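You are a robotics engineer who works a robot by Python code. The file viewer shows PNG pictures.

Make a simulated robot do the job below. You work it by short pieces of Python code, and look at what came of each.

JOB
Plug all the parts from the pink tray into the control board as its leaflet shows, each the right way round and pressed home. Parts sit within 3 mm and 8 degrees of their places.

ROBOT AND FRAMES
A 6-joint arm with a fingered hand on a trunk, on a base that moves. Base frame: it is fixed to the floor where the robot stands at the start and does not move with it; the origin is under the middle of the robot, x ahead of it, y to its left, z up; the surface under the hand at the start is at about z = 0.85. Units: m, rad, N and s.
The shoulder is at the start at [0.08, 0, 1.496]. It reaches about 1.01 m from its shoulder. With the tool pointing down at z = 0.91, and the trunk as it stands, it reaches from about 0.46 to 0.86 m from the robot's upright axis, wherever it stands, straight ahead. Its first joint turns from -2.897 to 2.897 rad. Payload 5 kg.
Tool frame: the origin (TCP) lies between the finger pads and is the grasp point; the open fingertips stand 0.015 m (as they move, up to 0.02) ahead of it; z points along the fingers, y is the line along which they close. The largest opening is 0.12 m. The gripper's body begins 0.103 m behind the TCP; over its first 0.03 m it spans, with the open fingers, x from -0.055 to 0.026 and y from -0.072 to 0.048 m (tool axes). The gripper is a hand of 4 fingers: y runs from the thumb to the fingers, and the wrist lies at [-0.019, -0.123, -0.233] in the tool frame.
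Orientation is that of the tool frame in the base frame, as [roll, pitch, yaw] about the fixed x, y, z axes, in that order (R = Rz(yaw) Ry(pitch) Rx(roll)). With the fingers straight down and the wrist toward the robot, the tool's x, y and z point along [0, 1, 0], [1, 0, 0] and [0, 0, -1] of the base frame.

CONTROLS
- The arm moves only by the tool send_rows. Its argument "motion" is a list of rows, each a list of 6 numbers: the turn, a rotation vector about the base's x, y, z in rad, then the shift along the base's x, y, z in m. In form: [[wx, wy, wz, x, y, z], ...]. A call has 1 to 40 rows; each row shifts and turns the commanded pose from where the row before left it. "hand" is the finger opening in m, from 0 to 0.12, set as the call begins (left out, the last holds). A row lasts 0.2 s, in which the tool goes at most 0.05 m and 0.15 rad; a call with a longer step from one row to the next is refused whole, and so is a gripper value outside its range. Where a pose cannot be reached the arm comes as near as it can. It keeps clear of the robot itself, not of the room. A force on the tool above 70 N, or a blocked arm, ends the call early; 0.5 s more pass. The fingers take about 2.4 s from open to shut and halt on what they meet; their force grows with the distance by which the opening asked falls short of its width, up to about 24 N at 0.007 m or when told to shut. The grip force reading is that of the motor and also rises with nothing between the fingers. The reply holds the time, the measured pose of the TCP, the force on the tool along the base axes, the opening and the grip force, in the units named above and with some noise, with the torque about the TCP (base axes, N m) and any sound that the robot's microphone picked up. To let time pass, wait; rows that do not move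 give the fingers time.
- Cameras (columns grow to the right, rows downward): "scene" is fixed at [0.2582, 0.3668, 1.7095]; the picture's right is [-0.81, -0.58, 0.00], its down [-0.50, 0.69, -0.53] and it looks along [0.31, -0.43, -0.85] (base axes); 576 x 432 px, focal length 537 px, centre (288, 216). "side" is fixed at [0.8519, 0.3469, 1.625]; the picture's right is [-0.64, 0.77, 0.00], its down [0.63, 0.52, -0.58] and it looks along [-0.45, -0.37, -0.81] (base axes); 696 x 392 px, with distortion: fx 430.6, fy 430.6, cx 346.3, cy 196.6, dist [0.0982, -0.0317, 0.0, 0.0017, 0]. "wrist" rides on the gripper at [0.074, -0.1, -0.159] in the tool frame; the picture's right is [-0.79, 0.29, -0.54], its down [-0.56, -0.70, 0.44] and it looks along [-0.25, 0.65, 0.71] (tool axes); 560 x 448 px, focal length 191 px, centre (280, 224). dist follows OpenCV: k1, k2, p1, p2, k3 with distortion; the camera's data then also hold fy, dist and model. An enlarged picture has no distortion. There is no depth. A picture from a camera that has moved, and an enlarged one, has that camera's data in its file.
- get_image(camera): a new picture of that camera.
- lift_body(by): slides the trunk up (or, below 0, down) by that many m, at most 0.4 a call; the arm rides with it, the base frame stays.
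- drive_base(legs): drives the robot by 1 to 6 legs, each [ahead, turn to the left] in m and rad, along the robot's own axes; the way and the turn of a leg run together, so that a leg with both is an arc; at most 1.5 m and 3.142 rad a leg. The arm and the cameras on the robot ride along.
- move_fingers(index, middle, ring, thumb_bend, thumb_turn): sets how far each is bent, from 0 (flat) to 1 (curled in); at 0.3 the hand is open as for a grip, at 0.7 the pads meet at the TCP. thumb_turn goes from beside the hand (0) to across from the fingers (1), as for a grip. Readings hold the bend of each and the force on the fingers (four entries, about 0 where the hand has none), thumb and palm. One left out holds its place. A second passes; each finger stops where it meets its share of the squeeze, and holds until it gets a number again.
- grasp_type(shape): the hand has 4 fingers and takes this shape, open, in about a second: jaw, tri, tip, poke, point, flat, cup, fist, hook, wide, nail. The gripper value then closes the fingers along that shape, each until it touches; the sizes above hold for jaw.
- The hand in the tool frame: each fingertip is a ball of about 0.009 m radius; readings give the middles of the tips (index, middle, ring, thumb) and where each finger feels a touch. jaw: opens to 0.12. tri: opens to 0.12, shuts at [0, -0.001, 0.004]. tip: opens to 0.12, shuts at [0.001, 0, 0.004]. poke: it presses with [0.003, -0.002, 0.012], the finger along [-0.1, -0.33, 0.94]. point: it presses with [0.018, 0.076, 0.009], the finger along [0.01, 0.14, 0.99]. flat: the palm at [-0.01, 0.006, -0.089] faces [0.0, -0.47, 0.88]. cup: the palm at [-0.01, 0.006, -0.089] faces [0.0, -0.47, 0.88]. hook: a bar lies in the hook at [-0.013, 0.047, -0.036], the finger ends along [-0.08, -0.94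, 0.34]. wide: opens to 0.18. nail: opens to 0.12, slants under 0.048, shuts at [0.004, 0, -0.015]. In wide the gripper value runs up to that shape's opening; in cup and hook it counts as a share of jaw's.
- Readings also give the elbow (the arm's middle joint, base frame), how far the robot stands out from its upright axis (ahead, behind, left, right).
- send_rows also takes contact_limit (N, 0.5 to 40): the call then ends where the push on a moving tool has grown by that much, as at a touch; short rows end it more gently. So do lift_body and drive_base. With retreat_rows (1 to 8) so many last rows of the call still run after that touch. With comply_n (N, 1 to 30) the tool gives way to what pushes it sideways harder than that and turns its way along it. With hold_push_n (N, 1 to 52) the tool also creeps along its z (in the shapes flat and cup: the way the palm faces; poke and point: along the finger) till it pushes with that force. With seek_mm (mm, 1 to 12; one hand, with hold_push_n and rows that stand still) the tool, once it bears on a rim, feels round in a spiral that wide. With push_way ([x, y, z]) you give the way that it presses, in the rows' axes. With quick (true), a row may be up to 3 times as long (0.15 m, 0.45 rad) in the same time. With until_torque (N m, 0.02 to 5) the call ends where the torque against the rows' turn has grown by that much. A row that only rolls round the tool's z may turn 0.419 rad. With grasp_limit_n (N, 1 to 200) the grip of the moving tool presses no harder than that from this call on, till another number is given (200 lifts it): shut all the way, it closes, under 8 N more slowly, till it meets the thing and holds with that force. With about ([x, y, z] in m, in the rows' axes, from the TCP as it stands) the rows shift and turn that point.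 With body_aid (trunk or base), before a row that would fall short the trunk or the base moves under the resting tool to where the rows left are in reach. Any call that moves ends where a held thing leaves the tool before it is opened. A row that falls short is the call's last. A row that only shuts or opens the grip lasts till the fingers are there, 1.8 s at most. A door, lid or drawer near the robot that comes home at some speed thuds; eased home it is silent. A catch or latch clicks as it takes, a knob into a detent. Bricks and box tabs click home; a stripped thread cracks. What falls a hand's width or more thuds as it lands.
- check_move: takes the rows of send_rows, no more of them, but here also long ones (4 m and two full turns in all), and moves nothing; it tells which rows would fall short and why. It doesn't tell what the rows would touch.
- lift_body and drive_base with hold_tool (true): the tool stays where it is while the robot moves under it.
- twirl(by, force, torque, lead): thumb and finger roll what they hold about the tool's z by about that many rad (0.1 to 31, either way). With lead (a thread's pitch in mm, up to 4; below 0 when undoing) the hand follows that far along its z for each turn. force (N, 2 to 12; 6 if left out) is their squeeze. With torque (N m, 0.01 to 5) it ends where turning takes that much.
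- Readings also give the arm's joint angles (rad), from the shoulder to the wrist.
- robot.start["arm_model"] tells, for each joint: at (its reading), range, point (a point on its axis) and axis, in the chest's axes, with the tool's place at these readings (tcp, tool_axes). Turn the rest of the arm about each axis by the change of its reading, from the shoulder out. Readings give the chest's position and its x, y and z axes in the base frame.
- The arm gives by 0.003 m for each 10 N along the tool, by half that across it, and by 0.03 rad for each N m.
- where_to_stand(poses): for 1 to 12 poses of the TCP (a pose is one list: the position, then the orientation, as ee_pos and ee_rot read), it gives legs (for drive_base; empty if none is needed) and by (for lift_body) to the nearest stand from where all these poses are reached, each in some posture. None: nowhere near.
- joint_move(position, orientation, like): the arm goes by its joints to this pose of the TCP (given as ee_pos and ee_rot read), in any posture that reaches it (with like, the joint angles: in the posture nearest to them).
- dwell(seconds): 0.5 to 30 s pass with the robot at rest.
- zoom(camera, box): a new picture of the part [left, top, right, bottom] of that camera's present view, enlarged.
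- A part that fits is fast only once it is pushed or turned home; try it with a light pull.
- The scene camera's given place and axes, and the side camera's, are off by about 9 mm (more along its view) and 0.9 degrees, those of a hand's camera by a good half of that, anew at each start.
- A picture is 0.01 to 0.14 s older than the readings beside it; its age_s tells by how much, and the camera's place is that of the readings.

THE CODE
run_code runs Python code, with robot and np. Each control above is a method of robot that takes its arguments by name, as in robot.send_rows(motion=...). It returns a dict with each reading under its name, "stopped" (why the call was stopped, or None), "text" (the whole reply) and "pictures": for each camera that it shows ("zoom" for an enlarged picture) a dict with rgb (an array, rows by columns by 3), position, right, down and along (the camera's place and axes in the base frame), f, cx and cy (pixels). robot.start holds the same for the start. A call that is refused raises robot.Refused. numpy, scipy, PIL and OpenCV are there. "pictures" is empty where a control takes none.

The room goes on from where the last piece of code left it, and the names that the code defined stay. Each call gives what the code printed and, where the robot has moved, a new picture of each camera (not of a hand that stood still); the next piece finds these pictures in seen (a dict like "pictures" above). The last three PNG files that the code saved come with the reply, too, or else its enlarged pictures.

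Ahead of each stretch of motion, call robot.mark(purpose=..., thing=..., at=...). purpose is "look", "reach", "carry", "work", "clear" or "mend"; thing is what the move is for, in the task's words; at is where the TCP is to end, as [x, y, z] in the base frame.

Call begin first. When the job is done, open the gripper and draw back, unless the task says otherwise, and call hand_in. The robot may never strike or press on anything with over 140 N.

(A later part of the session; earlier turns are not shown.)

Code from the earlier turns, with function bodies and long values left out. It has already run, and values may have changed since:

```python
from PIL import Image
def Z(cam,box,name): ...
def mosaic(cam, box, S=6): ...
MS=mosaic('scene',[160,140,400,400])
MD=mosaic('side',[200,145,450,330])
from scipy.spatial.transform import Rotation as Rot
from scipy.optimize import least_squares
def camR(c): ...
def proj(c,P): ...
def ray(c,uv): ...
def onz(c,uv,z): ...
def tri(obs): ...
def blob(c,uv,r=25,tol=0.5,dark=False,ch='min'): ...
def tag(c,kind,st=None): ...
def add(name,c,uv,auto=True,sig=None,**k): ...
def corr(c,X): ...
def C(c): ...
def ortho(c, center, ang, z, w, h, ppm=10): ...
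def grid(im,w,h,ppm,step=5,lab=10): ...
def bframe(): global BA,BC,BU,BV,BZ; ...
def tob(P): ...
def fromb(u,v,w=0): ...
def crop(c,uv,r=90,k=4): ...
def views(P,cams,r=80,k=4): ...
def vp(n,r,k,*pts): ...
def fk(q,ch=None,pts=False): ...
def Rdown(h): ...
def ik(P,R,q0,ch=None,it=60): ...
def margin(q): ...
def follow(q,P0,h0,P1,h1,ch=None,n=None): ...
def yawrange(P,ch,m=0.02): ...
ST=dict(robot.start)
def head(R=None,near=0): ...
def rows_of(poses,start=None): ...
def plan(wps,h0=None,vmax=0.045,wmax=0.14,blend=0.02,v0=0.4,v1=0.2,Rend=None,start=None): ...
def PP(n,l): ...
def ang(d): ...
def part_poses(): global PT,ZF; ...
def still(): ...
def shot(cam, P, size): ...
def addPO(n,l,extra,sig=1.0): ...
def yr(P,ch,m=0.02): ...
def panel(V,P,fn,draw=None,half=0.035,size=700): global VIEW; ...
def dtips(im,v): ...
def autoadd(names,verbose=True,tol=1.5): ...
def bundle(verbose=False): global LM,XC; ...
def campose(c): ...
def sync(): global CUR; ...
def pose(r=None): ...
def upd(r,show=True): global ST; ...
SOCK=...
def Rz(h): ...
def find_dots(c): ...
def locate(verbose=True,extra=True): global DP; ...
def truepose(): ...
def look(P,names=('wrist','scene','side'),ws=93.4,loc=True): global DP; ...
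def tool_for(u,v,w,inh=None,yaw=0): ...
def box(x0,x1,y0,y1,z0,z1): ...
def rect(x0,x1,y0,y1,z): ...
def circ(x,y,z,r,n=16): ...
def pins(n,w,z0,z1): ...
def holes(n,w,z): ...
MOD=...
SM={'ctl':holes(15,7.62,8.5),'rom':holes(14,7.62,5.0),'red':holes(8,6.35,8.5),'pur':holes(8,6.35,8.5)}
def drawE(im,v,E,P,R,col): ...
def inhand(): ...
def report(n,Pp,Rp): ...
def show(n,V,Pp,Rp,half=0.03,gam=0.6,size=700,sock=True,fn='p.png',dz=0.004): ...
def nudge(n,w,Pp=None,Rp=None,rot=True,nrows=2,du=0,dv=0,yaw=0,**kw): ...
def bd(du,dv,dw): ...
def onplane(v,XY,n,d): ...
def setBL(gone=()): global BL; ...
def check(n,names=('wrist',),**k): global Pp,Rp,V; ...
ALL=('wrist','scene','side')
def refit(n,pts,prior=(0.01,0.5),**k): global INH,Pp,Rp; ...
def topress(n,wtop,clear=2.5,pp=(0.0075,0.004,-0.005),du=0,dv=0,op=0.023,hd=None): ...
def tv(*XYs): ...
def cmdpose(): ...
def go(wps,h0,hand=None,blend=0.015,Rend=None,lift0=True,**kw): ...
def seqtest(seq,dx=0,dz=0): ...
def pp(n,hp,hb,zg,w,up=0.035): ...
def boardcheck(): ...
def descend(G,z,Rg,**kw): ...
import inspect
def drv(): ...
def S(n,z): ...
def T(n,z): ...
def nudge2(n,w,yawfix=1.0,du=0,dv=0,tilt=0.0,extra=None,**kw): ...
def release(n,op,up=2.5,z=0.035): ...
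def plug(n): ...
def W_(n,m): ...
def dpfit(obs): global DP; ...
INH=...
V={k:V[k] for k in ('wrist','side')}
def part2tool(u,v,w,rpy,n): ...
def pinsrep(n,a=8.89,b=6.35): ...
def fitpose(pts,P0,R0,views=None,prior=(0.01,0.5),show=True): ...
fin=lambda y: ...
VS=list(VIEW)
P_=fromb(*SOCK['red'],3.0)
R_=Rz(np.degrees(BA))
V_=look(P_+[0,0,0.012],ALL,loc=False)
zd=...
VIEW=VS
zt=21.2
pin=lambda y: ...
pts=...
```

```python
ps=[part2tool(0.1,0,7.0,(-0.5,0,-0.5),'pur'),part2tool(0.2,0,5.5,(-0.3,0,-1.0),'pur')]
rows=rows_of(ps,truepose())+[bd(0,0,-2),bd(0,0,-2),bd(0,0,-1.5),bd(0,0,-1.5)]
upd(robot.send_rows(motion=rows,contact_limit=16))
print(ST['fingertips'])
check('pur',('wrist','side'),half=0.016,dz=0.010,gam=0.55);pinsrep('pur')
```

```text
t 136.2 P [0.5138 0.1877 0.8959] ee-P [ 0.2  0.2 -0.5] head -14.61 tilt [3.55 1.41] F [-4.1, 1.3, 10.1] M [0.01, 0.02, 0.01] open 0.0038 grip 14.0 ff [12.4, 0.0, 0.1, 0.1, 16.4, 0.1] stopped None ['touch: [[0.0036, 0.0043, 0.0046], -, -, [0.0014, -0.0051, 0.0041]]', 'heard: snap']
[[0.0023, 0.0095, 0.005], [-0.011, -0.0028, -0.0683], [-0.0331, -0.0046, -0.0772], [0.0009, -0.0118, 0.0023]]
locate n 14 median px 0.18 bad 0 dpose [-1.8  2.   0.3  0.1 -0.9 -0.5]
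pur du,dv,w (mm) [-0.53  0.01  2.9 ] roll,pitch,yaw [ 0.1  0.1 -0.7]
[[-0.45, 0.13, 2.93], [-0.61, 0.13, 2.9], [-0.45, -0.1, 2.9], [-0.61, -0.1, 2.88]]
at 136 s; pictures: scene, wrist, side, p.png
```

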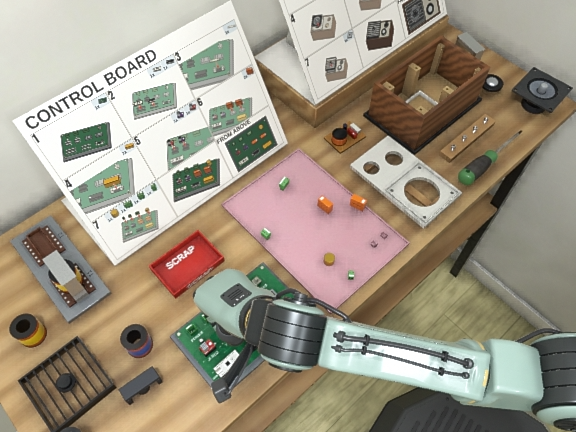

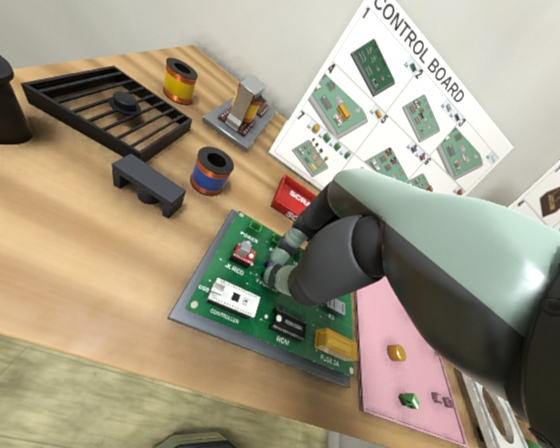

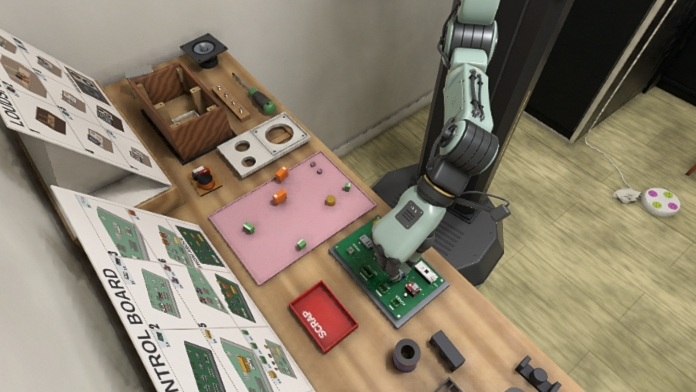

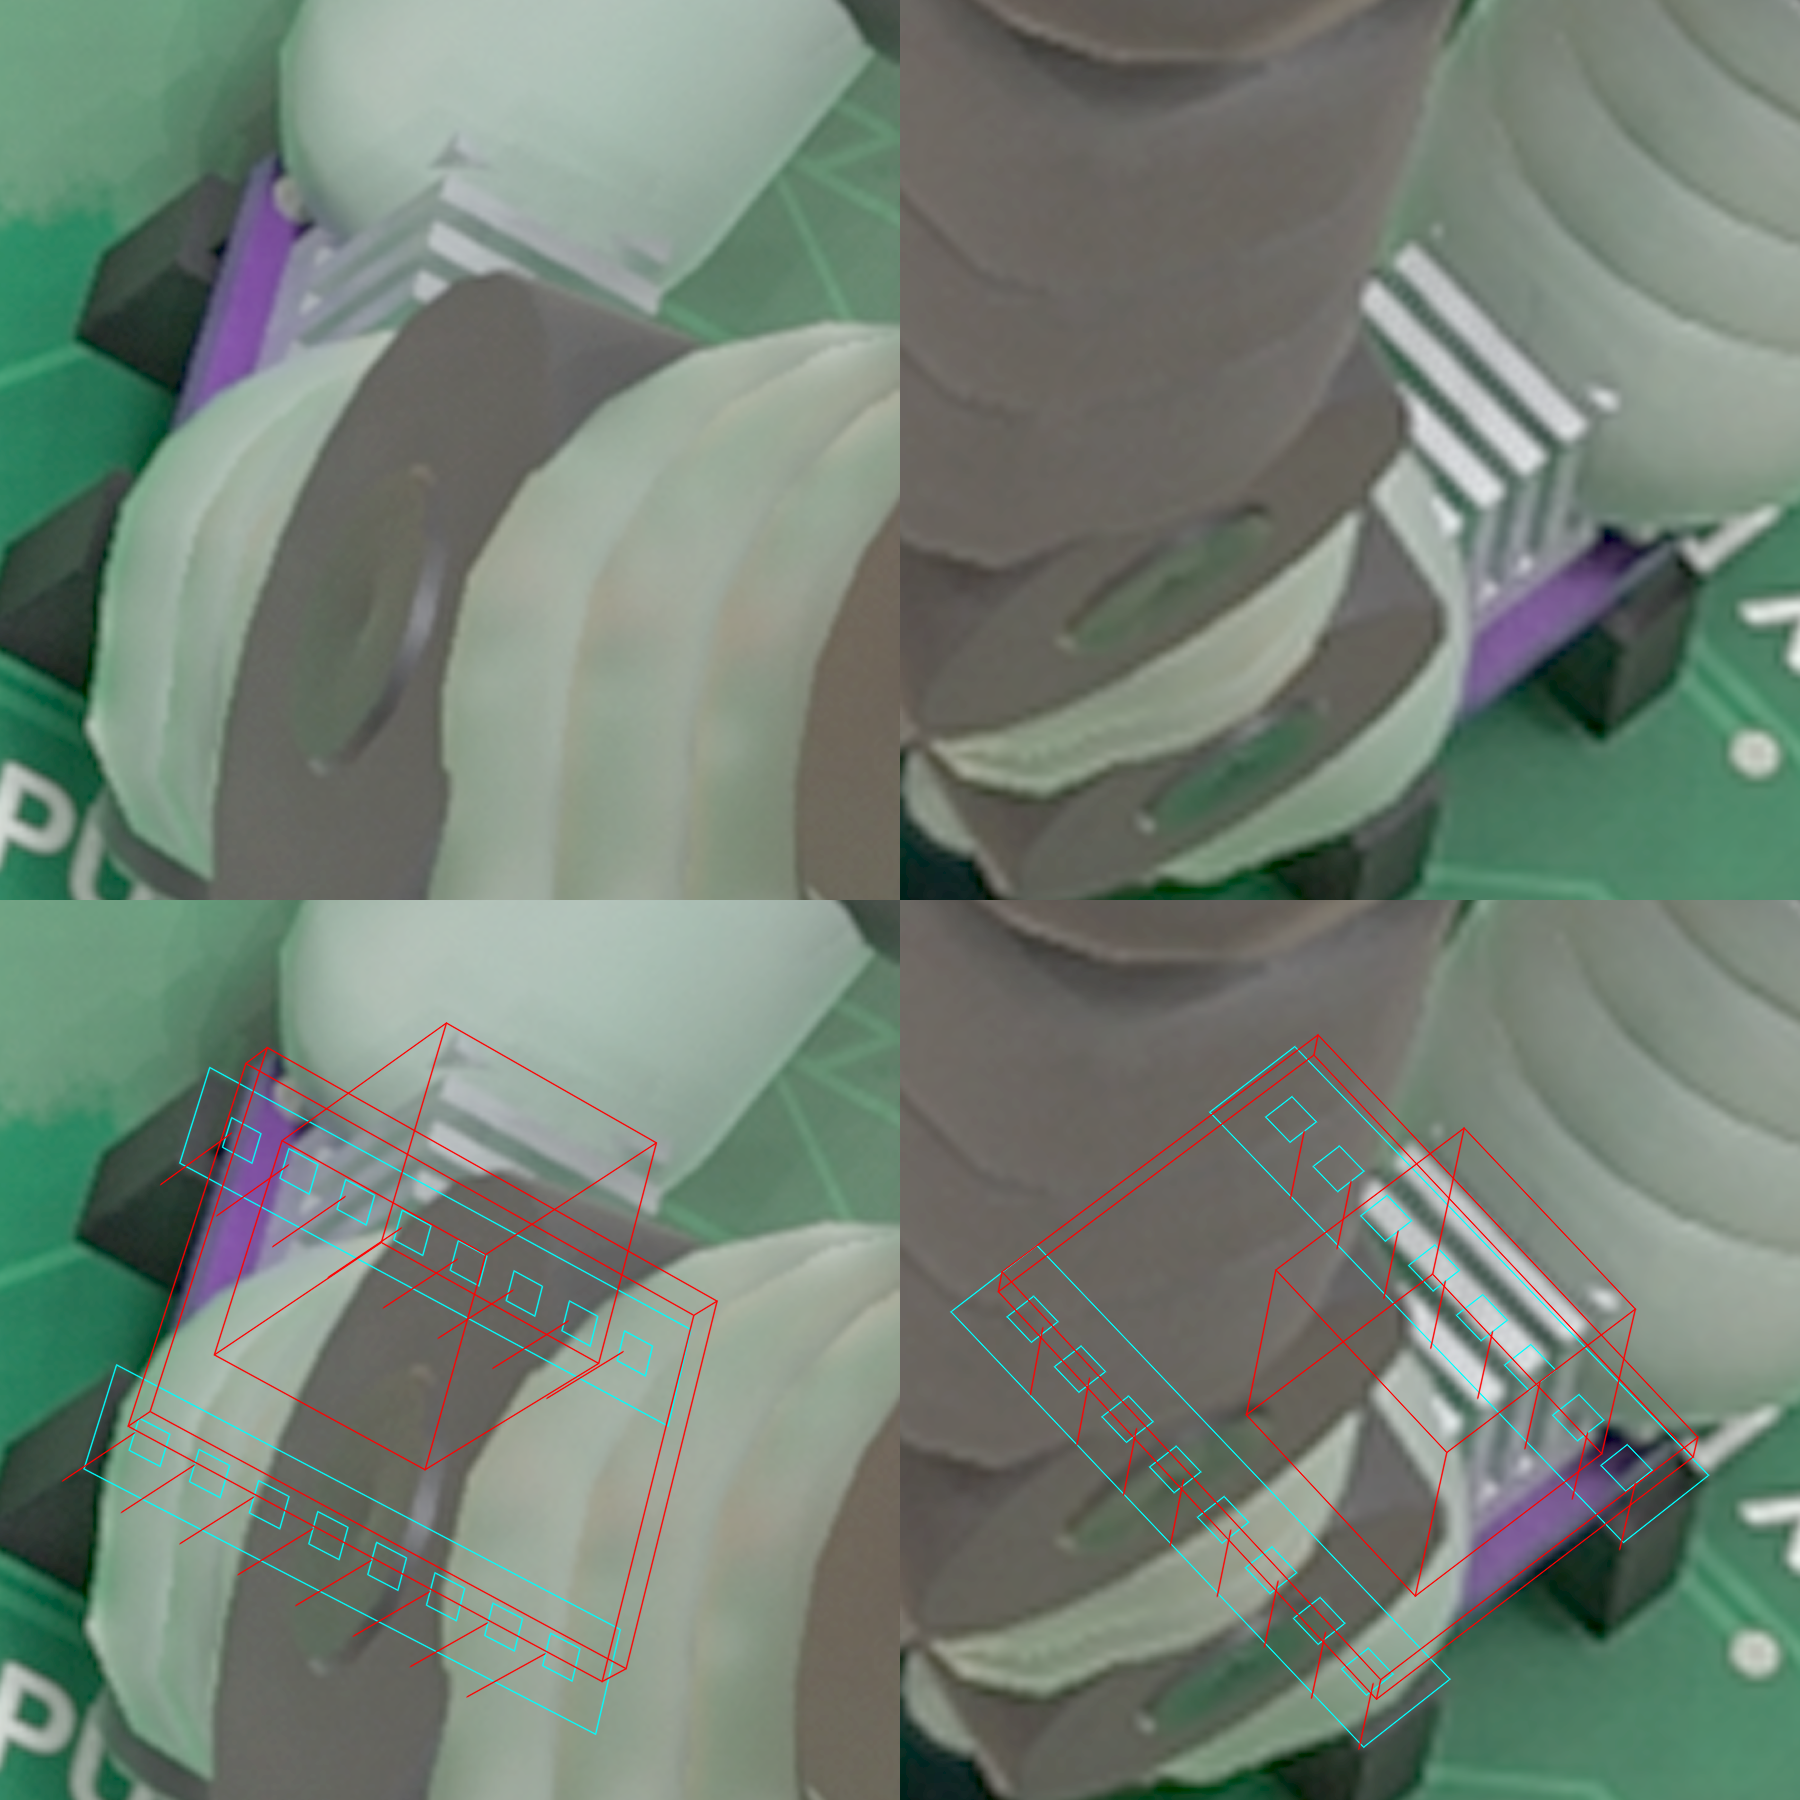

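```python
REL=box(-14.5,14.5,-6.35,6.35,5,30)
MOD['rel1']=REL;MOD['rel2']=REL
outs=[]
for n in ('rel1','rel2'):
    g,h=PT[n];P_=np.r_[g[:2],ZF]
    V_=look(P_+[0,0,0.015],('scene','side'),loc=False)
    show(n,V_,P_,Rz(h),half=0.026,size=500,sock=False,dz=0.015,fn='p.png');outs.append(np.array(Image.open('p.png')))
Image.fromarray(np.hstack(outs)).save('p.png')
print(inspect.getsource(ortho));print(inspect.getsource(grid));print(type(MS))
```

```text
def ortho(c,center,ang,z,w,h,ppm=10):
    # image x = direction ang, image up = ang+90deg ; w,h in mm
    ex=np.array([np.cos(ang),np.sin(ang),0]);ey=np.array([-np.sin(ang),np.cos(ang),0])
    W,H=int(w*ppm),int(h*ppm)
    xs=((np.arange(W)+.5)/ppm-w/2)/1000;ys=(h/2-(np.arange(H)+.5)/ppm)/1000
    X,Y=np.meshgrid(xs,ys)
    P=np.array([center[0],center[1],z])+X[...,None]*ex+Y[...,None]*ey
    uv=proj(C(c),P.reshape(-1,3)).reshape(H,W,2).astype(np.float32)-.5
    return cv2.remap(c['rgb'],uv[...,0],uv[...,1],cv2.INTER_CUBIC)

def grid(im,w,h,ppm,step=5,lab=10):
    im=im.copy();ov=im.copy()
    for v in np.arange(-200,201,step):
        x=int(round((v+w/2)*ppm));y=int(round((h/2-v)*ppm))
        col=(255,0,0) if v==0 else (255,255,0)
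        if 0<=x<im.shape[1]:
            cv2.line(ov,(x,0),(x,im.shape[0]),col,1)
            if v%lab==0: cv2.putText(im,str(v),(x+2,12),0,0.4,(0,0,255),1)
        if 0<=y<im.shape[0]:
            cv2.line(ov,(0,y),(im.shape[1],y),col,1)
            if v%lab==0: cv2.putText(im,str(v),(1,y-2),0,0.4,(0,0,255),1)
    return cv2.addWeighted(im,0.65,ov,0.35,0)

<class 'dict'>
at 136 s; pictures: p.png
```

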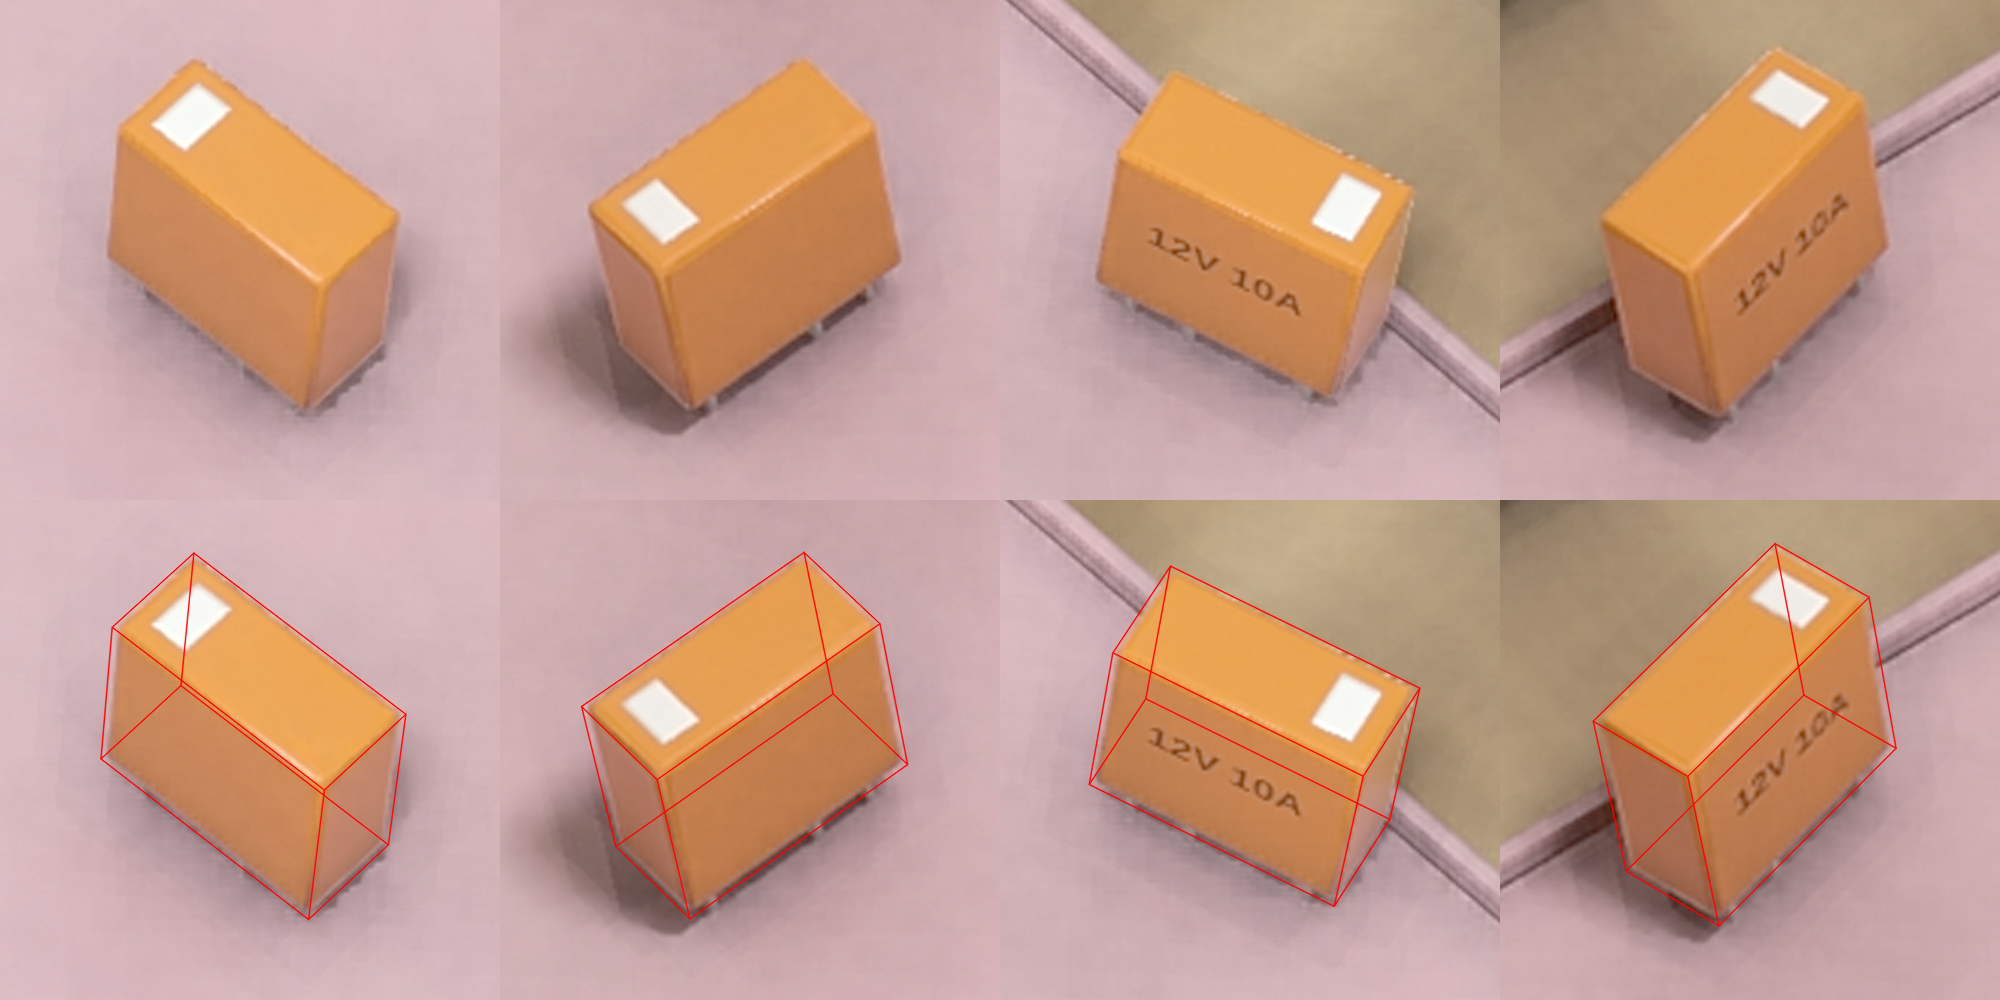

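```python
g,h=PT['rel2'];P_=np.r_[g[:2],ZF];R_=Rz(h)
for a,b in [((1342,172),(1751,97)),((1382,190),(1777,69)),((1351,242),(1829,100)),((1311,222),(1804,129)),((1131,315),(1731,422)),((1189,343),(1775,378)),((1308,402),(1857,296))]:
    P,e=tv((a[0]-1000,a[1]),(b[0]-1000,b[1]));print((R_.T@(P-P_)*1000).round(2),np.round(e,1))
ims=[]
for M_ in (MS,MD):
    ims.append(np.hstack([grid((255*(ortho(M_,fromb(*SOCK[n]),BA,fromb(0,0,8)[2],40,24,24)/255.)**0.8).astype(np.uint8),40,24,24,step=2,lab=4) for n in ('rel1','rel2')]))
Image.fromarray(np.vstack(ims)).save('p.png')
```

```text
[ 6.96  3.18 31.01] [0.1 0.1]
[11.46  3.45 30.9 ] [0.1 0.1]
[11.58 -3.49 30.42] [0. 0.]
[ 7.01 -3.81 30.66] [0.1 0.1]
[-10.27  -3.54  -1.03] [0.1 0.1]
[-3.3  -3.75 -0.62] [0.1 0.1]
[10.67 -3.23 -1.46] [0. 0.]
at 136 s; pictures: p.png
```

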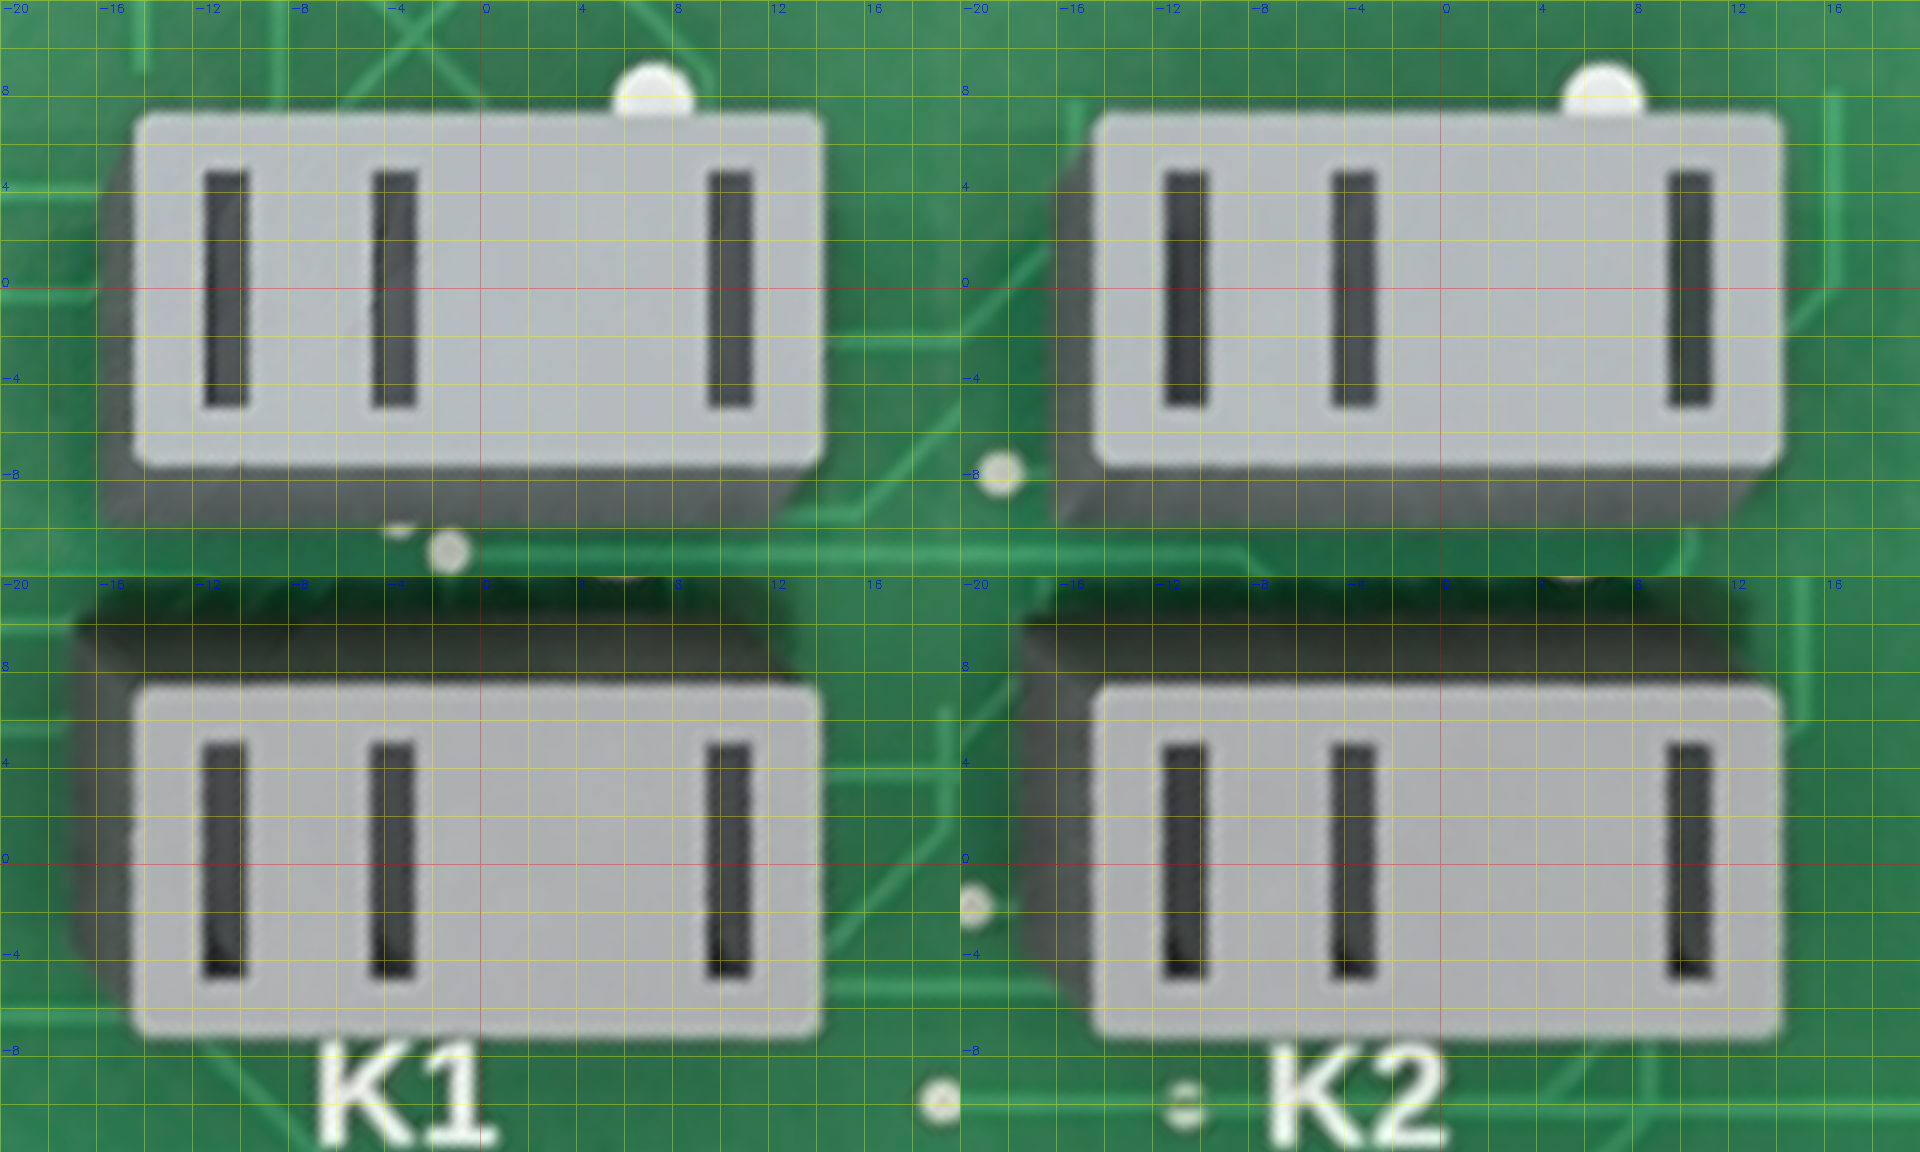

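```python
REL=box(-14,14,-6.25,6.25,5,30.4)+rect(7,11.5,-3.5,3.5,30.5)+[((x,y,0),(x,y,5)) for x in (-10.5,-3.5,10.5) for y in (-3.75,3.75)]
MOD['rel1']=REL;MOD['rel2']=REL
SM['rel1']=SM['rel2']=rect(-14.35,14.35,-7.3,7.3,8)+sum([rect(x-0.95,x+0.95,-4.95,4.95,8) for x in (-10.5,-3.5,10.5)],[])
g,h=PT['rel1'];g0=np.r_[g[:2],ZF]
hg=h+90-3.7;Rg=Rdown(hg)
G=g0-Rg@np.array([0.001,-0.0006,0]);G[2]=0.8782
print(G,hg)
Pt,Rt=truepose()
wps=[(np.r_[Pt[:2],0.935],-13),(G+[0,0.01,0.055],hg-5),(G+[0,0,0.028],hg)]
t=robot.check_move(motion=rows_of(plan(wps,h0=-15,blend=0.02)))['text'].split('\n')[0];print(t)
if 'every row' in t:
    release('pur',0.018,up=3)
    DP=np.zeros(6)
    robot.mark(purpose='reach',thing='relay K1',at=G.tolist())
    go(wps,-15,blend=0.02,hand=0.022)
    V=look(g0+[0,0,0.018],ALL);Pt,Rt=truepose();print(Pt-G);show('rel1',V,g0,Rz(h),half=0.035,size=660,sock=False,dz=0.025)
```

```text
[ 0.5257 -0.1195  0.8782] 79.03125177738714
every row is in reach
t 137.3 P [0.5142 0.1874 0.8918] ee-P [-0.9  0.3  2.1] head -14.55 tilt [3.15 1.3 ] F [0.0, -0.5, -0.1] M [-0.02, 0.01, 0.02] open 0.0165 grip 0.0 ff [0.1, 0.0, 0.0, 0.0, 0.1, 0.0] stopped None []
15 rows every row is in reach
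t 140.8 P [ 0.5263 -0.1197  0.9069] ee-P [-0.6 -0.1  2.1] head 78.77 tilt [ 0.16 -0.04] F [0.6, 0.0, 0.3] M [-0.03, 0.0, -0.04] open 0.0215 grip 0.0 ff [0.0, 0.0, 0.0, 0.0, 0.0, 0.1] stopped None []
locate n 8 median px 0.22 bad 1 dpose [-0.3 -1.5  1.   0.7 -1.8  0.2]
[ 0.0012 -0.0021  0.0289]
at 141 s; pictures: scene, wrist, side, p.png
```

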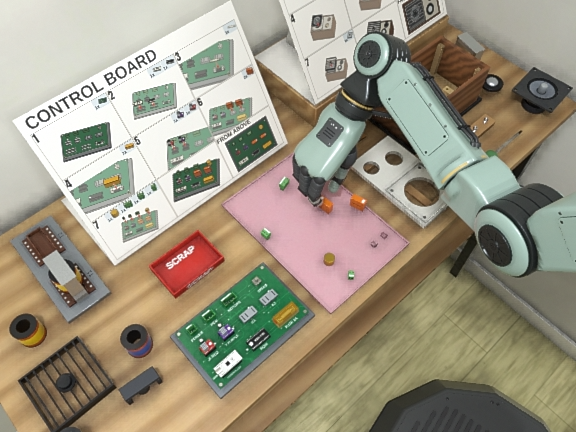

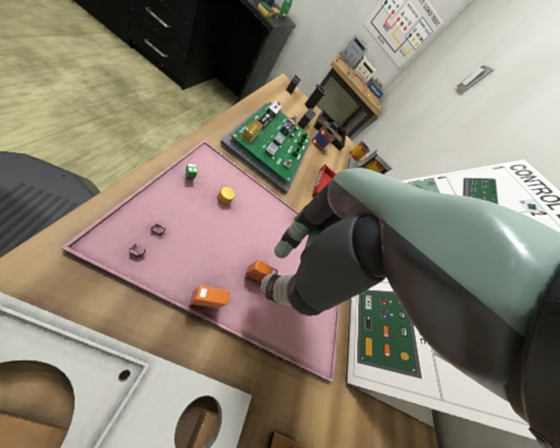

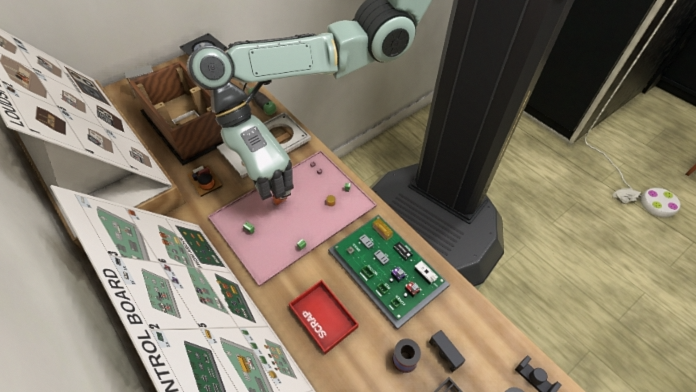

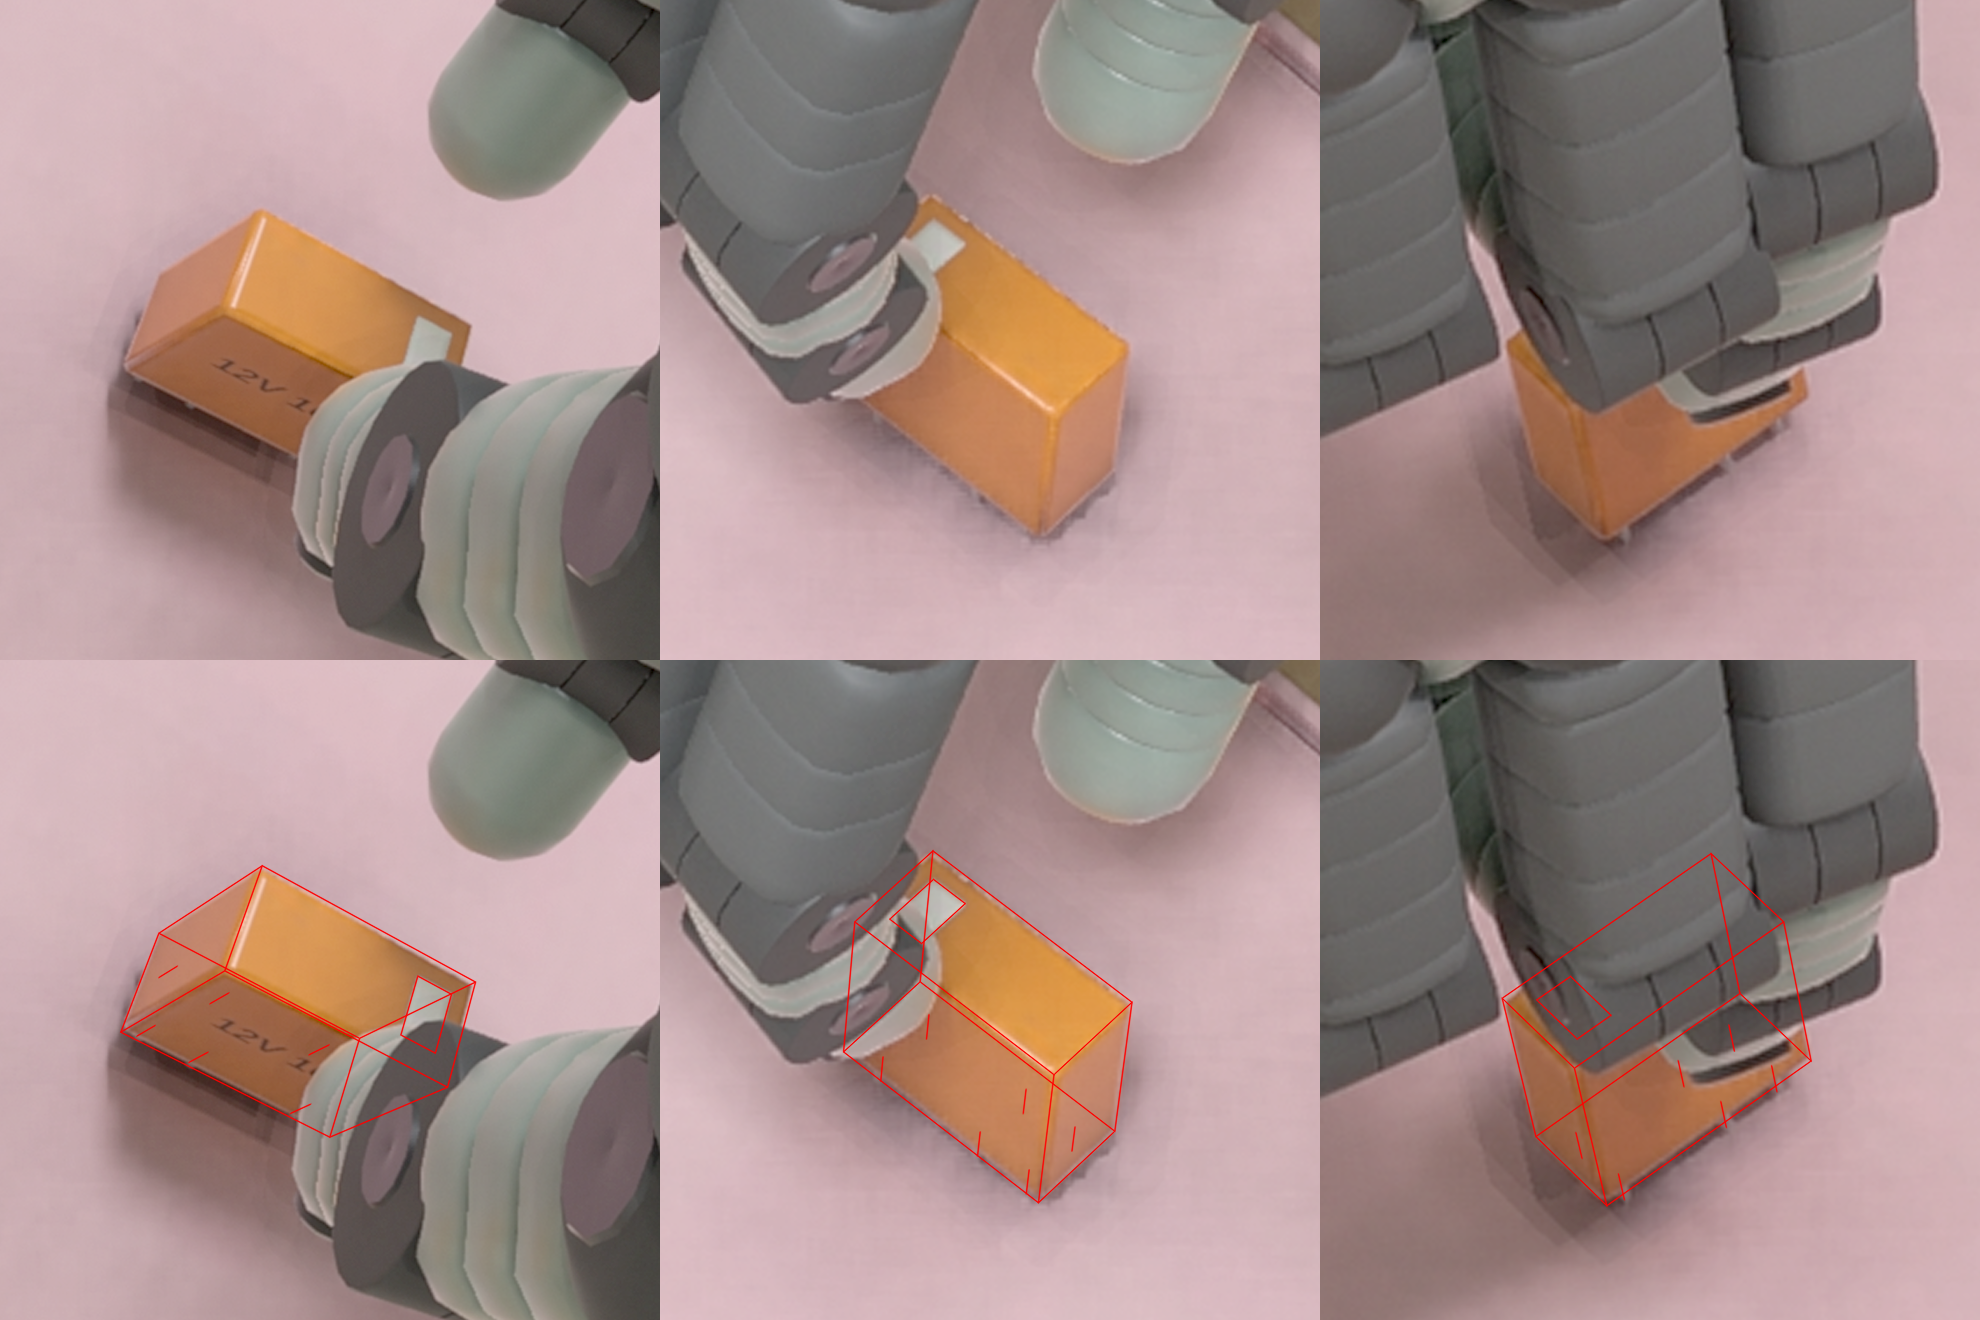

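```python
descend(G,G[2],Rg,hand=0.019,contact_limit=3)
locate();Pt,Rt=truepose();e=Rg.T@(Pt-G)*1000;print(e.round(2),ST['fingertips'])
def closeon(n,G,g0,h,gl=10):
    global INH
    Pt,Rt=truepose();d=G-Pt
    row=[0,0,0]+(d if np.linalg.norm(d)>0.0006 else d*0).tolist()
    upd(robot.send_rows(motion=[row]+[[0]*6]*3,hand=0.0,grasp_limit_n=gl));print(ST['fingertips'])
    locate();Pt,Rt=truepose();INH=(Rt.T@(g0-Pt),Rt.T@Rz(h));print(INH[0]*1000)
if np.abs(e).max()<1.8:
    closeon('rel1',G,g0,h,12)
    check('rel1',ALL,half=0.03,sock=False,dz=0.016)
```

```text
t 142.4 P [ 0.5247 -0.1195  0.8788] ee-P [-0.1  0.2  0.3] head 78.77 tilt [ 0.09 -0.1 ] F [0.3, 0.4, 0.5] M [0.01, 0.01, 0.0] open 0.0183 grip 0.1 ff [0.0, 0.0, 0.0, 0.1, 0.1, 0.1] stopped None []
locate n 6 median px 0.12 bad 0 dpose [ 0.4 -2.  -0.6  0.8 -0.2 -0.4]
[ 0.11 -0.37 -0.22] [[0.0015, 0.0181, 0.0056], [-0.0119, -0.0036, -0.0567], [-0.0331, -0.0083, -0.0656], [0.0004, -0.02, 0.0027]]
t 144.3 P [ 0.5246 -0.1195  0.879 ] ee-P [-0.2  0.2  0.3] head 78.77 tilt [ 0.12 -0.1 ] F [0.4, -0.5, -0.5] M [-0.02, -0.01, 0.01] open 0.0087 grip 12.1 ff [10.5, 0.0, 0.1, 0.1, 10.6, 0.0] stopped None ['mean force: [0.03, 0.08, 0.08]', 'touch: [[0.0015, 0.006, 0.0053], -, -, [0.0006, -0.0072, 0.0026]]']
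[[0.0031, 0.0123, 0.0055], [-0.0113, -0.0026, -0.0682], [-0.0332, -0.006, -0.0773], [-0.0009, -0.0137, 0.0031]]
locate n 6 median px 0.10 bad 0 dpose [ 0.3 -2.  -0.6  0.9 -0.3 -0.4]
[ 0.9065 -0.2909 25.4699]
locate n 6 median px 0.10 bad 0 dpose [ 0.3 -2.  -0.6  0.9 -0.3 -0.4]
rel1 du,dv,w (mm) [249.59  71.82 -18.13] roll,pitch,yaw [-0.  -0.  94.3]
at 144 s; pictures: scene, wrist, side, p.png
```

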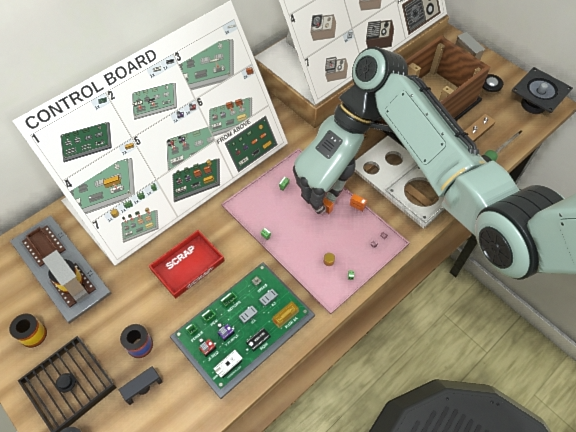

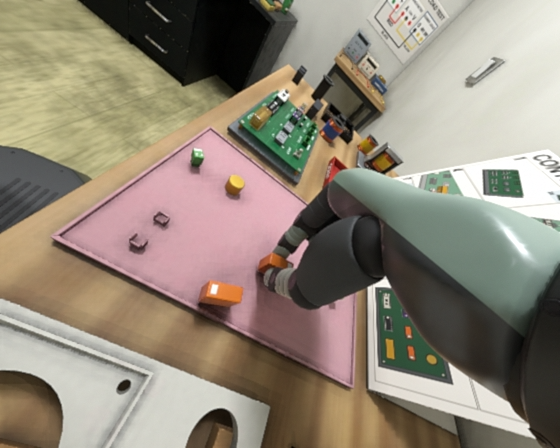

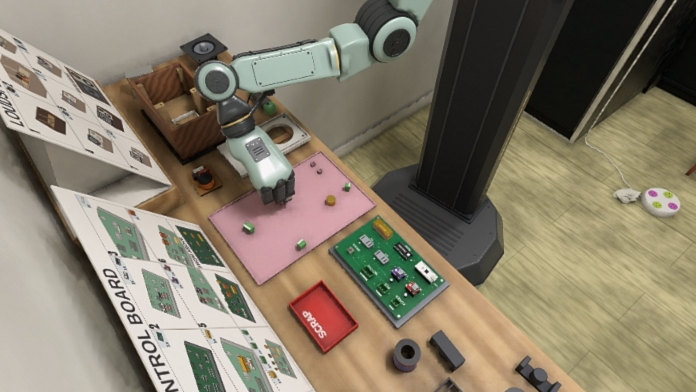

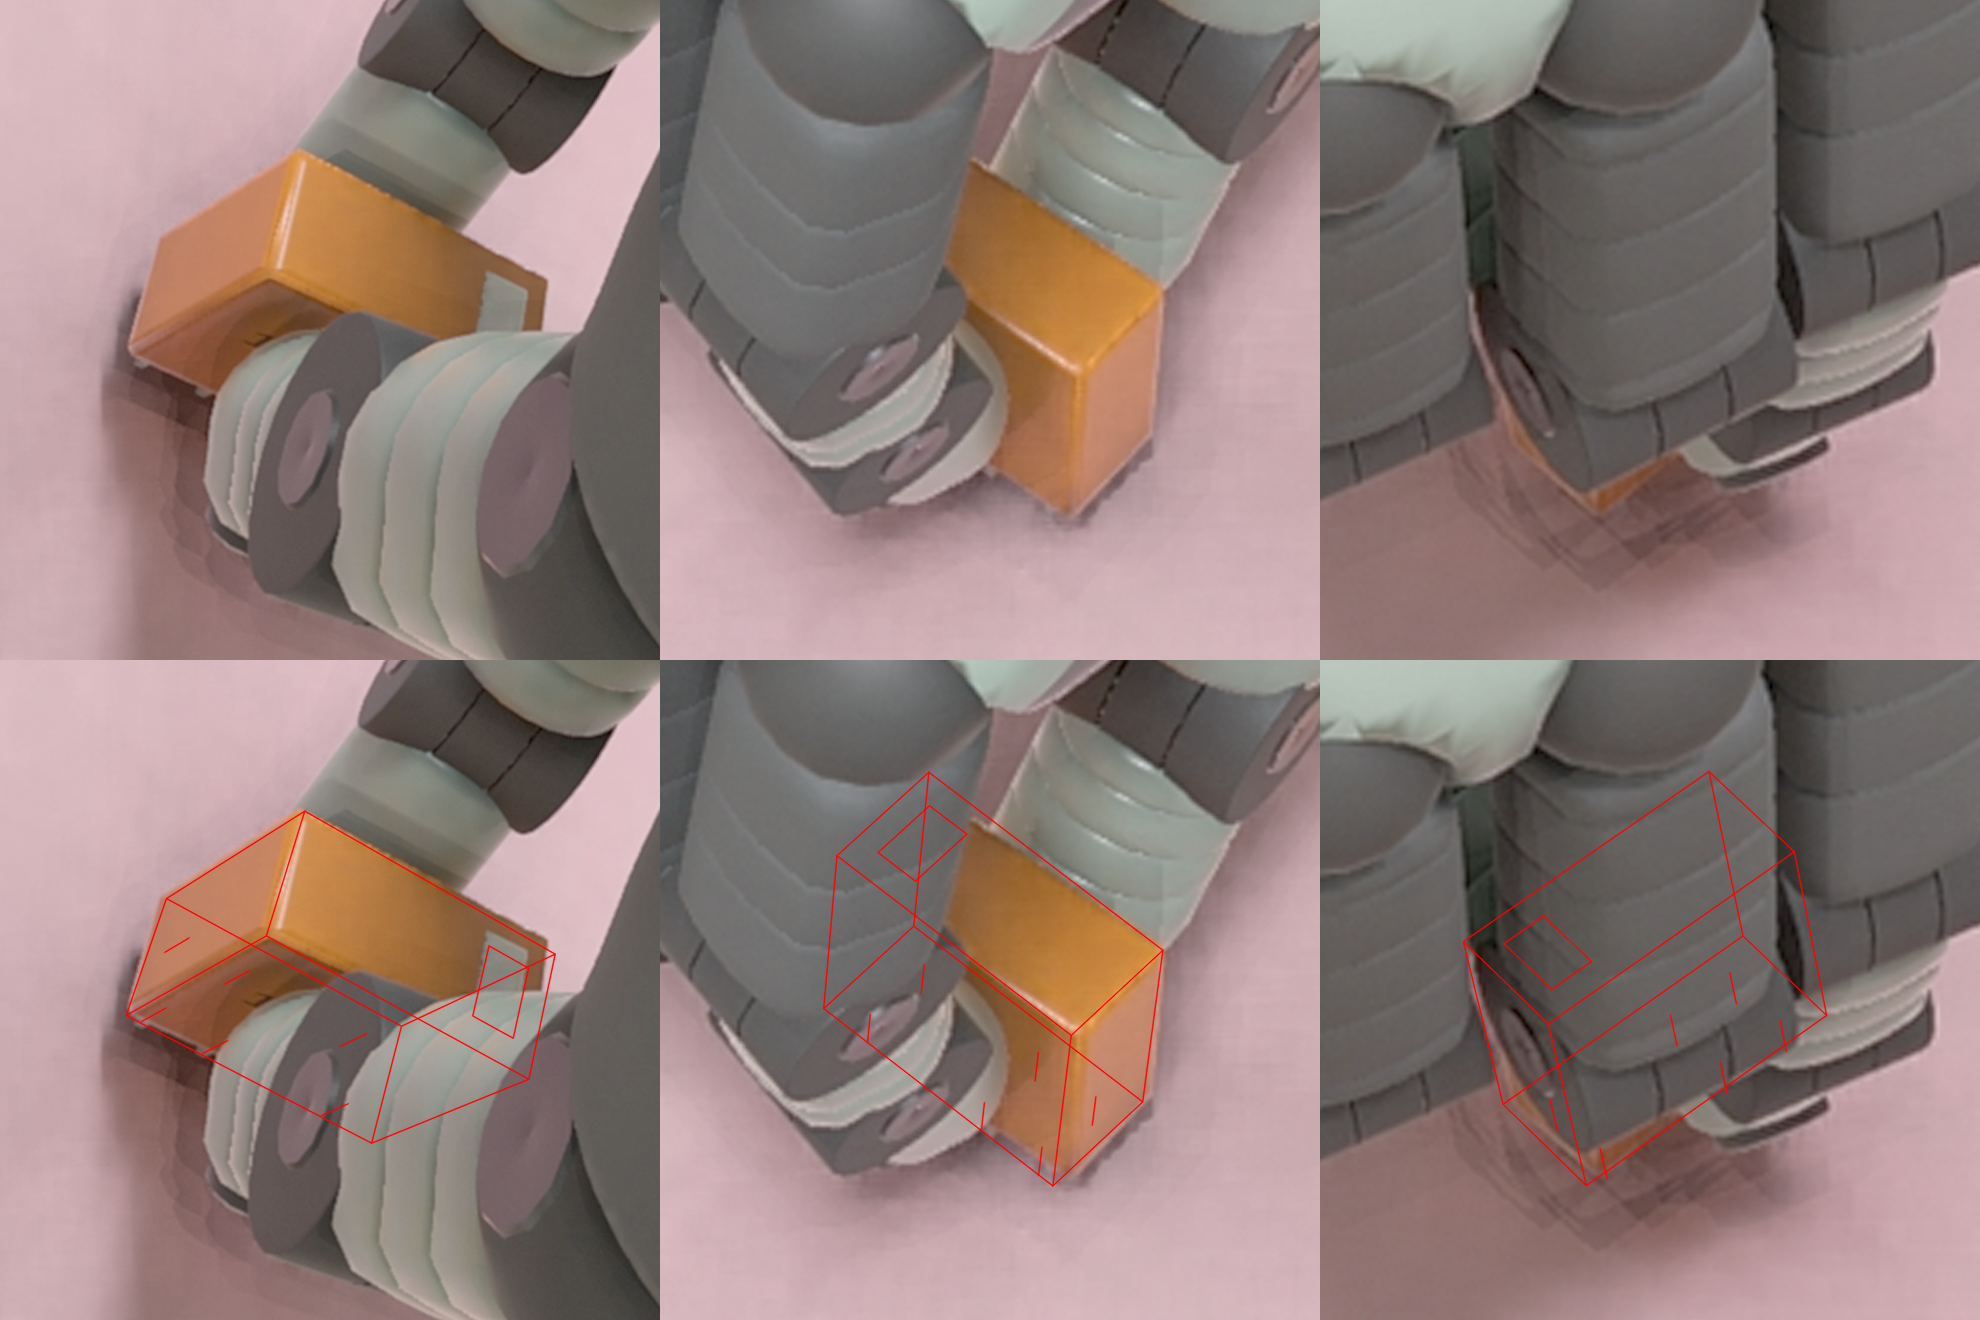

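```python
a,b,zt_,zb_=13.8,6.05,30.2,5.2
pts=[((-a,b,zt_),(299,149)),((-a,-b,zt_),(268,272)),((a,b,zt_),(549,279)),((-a,b,zb_),(161,238)),((-a,-b,zb_),(129,348)),((7,3.5,30.5),(486,270)),((11.5,3.5,30.5),(528,290)),
((-a,-b,zt_),(1164,288)),((-a,b,zt_),(1081,370)),((-a,b,zb_),(1073,518)),((-a,-b,zb_),(1151,433)),((-a,-b,zt_),(a,-b,zt_),(975,163))]
refit('rel1',pts,half=0.03,sock=False,dz=0.016)
setBL(gone=['romdot','red','pur','rel1'])
G,Rg=tool_for(*SOCK['rel1'],13.0);hg=head(Rg,near=-15);print(G,hg,np.degrees(Rg[:2,2]))
if abs(hg+17)<6 and np.abs(np.degrees(Rg[:2,2])).max()<8:
    robot.mark(purpose='carry',thing='relay K1',at=(G-[0,0,0.010]).tolist())
    Pt,Rt=truepose()
    go([(Pt+[0,0.002,0.055],78),(G+[0,0,0.025],hg),(G,hg)],79,blend=0.022,Rend=Rg)
    print(ST['fingertips'])
    check('rel1',ALL,half=0.028,dz=0.010)
```

```text
fit P [ 0.5235 -0.1197  0.854 ] rpy [-1.   0.9 -4.1] res [1, -1, 3, 0, 0, -2, -2, 0, -2, 6, 2, 0, -1, 1, 1, -3, 1, 3, -4, 3, 0, 1, -4]
rel1 du,dv,w (mm) [249.67  70.72 -17.31] roll,pitch,yaw [-1.   0.9 97.4]
INH [ 2.0004 -0.3698 24.6457]
[0.5037 0.1376 0.909 ] -18.705783713621855 [ 0.6851 -1.2488]
16 rows every row is in reach
t 148.0 P [0.5016 0.1401 0.9088] ee-P [-0.8 -1.6 -0.1] head -18.28 tilt [ 0.74 -0.84] F [0.2, 0.9, -0.2] M [-0.02, 0.01, -0.02] open 0.0092 grip 11.7 ff [11.7, 0.0, 0.0, 0.0, 11.6, 0.1] stopped None ['touch: [[0.0015, 0.0056, 0.0052], -, -, [0.0009, -0.0071, 0.0039]]']
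[[0.0031, 0.0123, 0.0055], [-0.0107, -0.0016, -0.0687], [-0.0324, -0.0048, -0.0786], [0.0012, -0.014, 0.0032]]
locate n 23 median px 0.19 bad 2 dpose [-1.6  0.8  0.4  0.2 -1.1 -0.2]
rel1 du,dv,w (mm) [-1.11 -2.17 12.68] roll,pitch,yaw [-0.1  0.3  0.5]
at 148 s; pictures: scene, wrist, side, p.png
```

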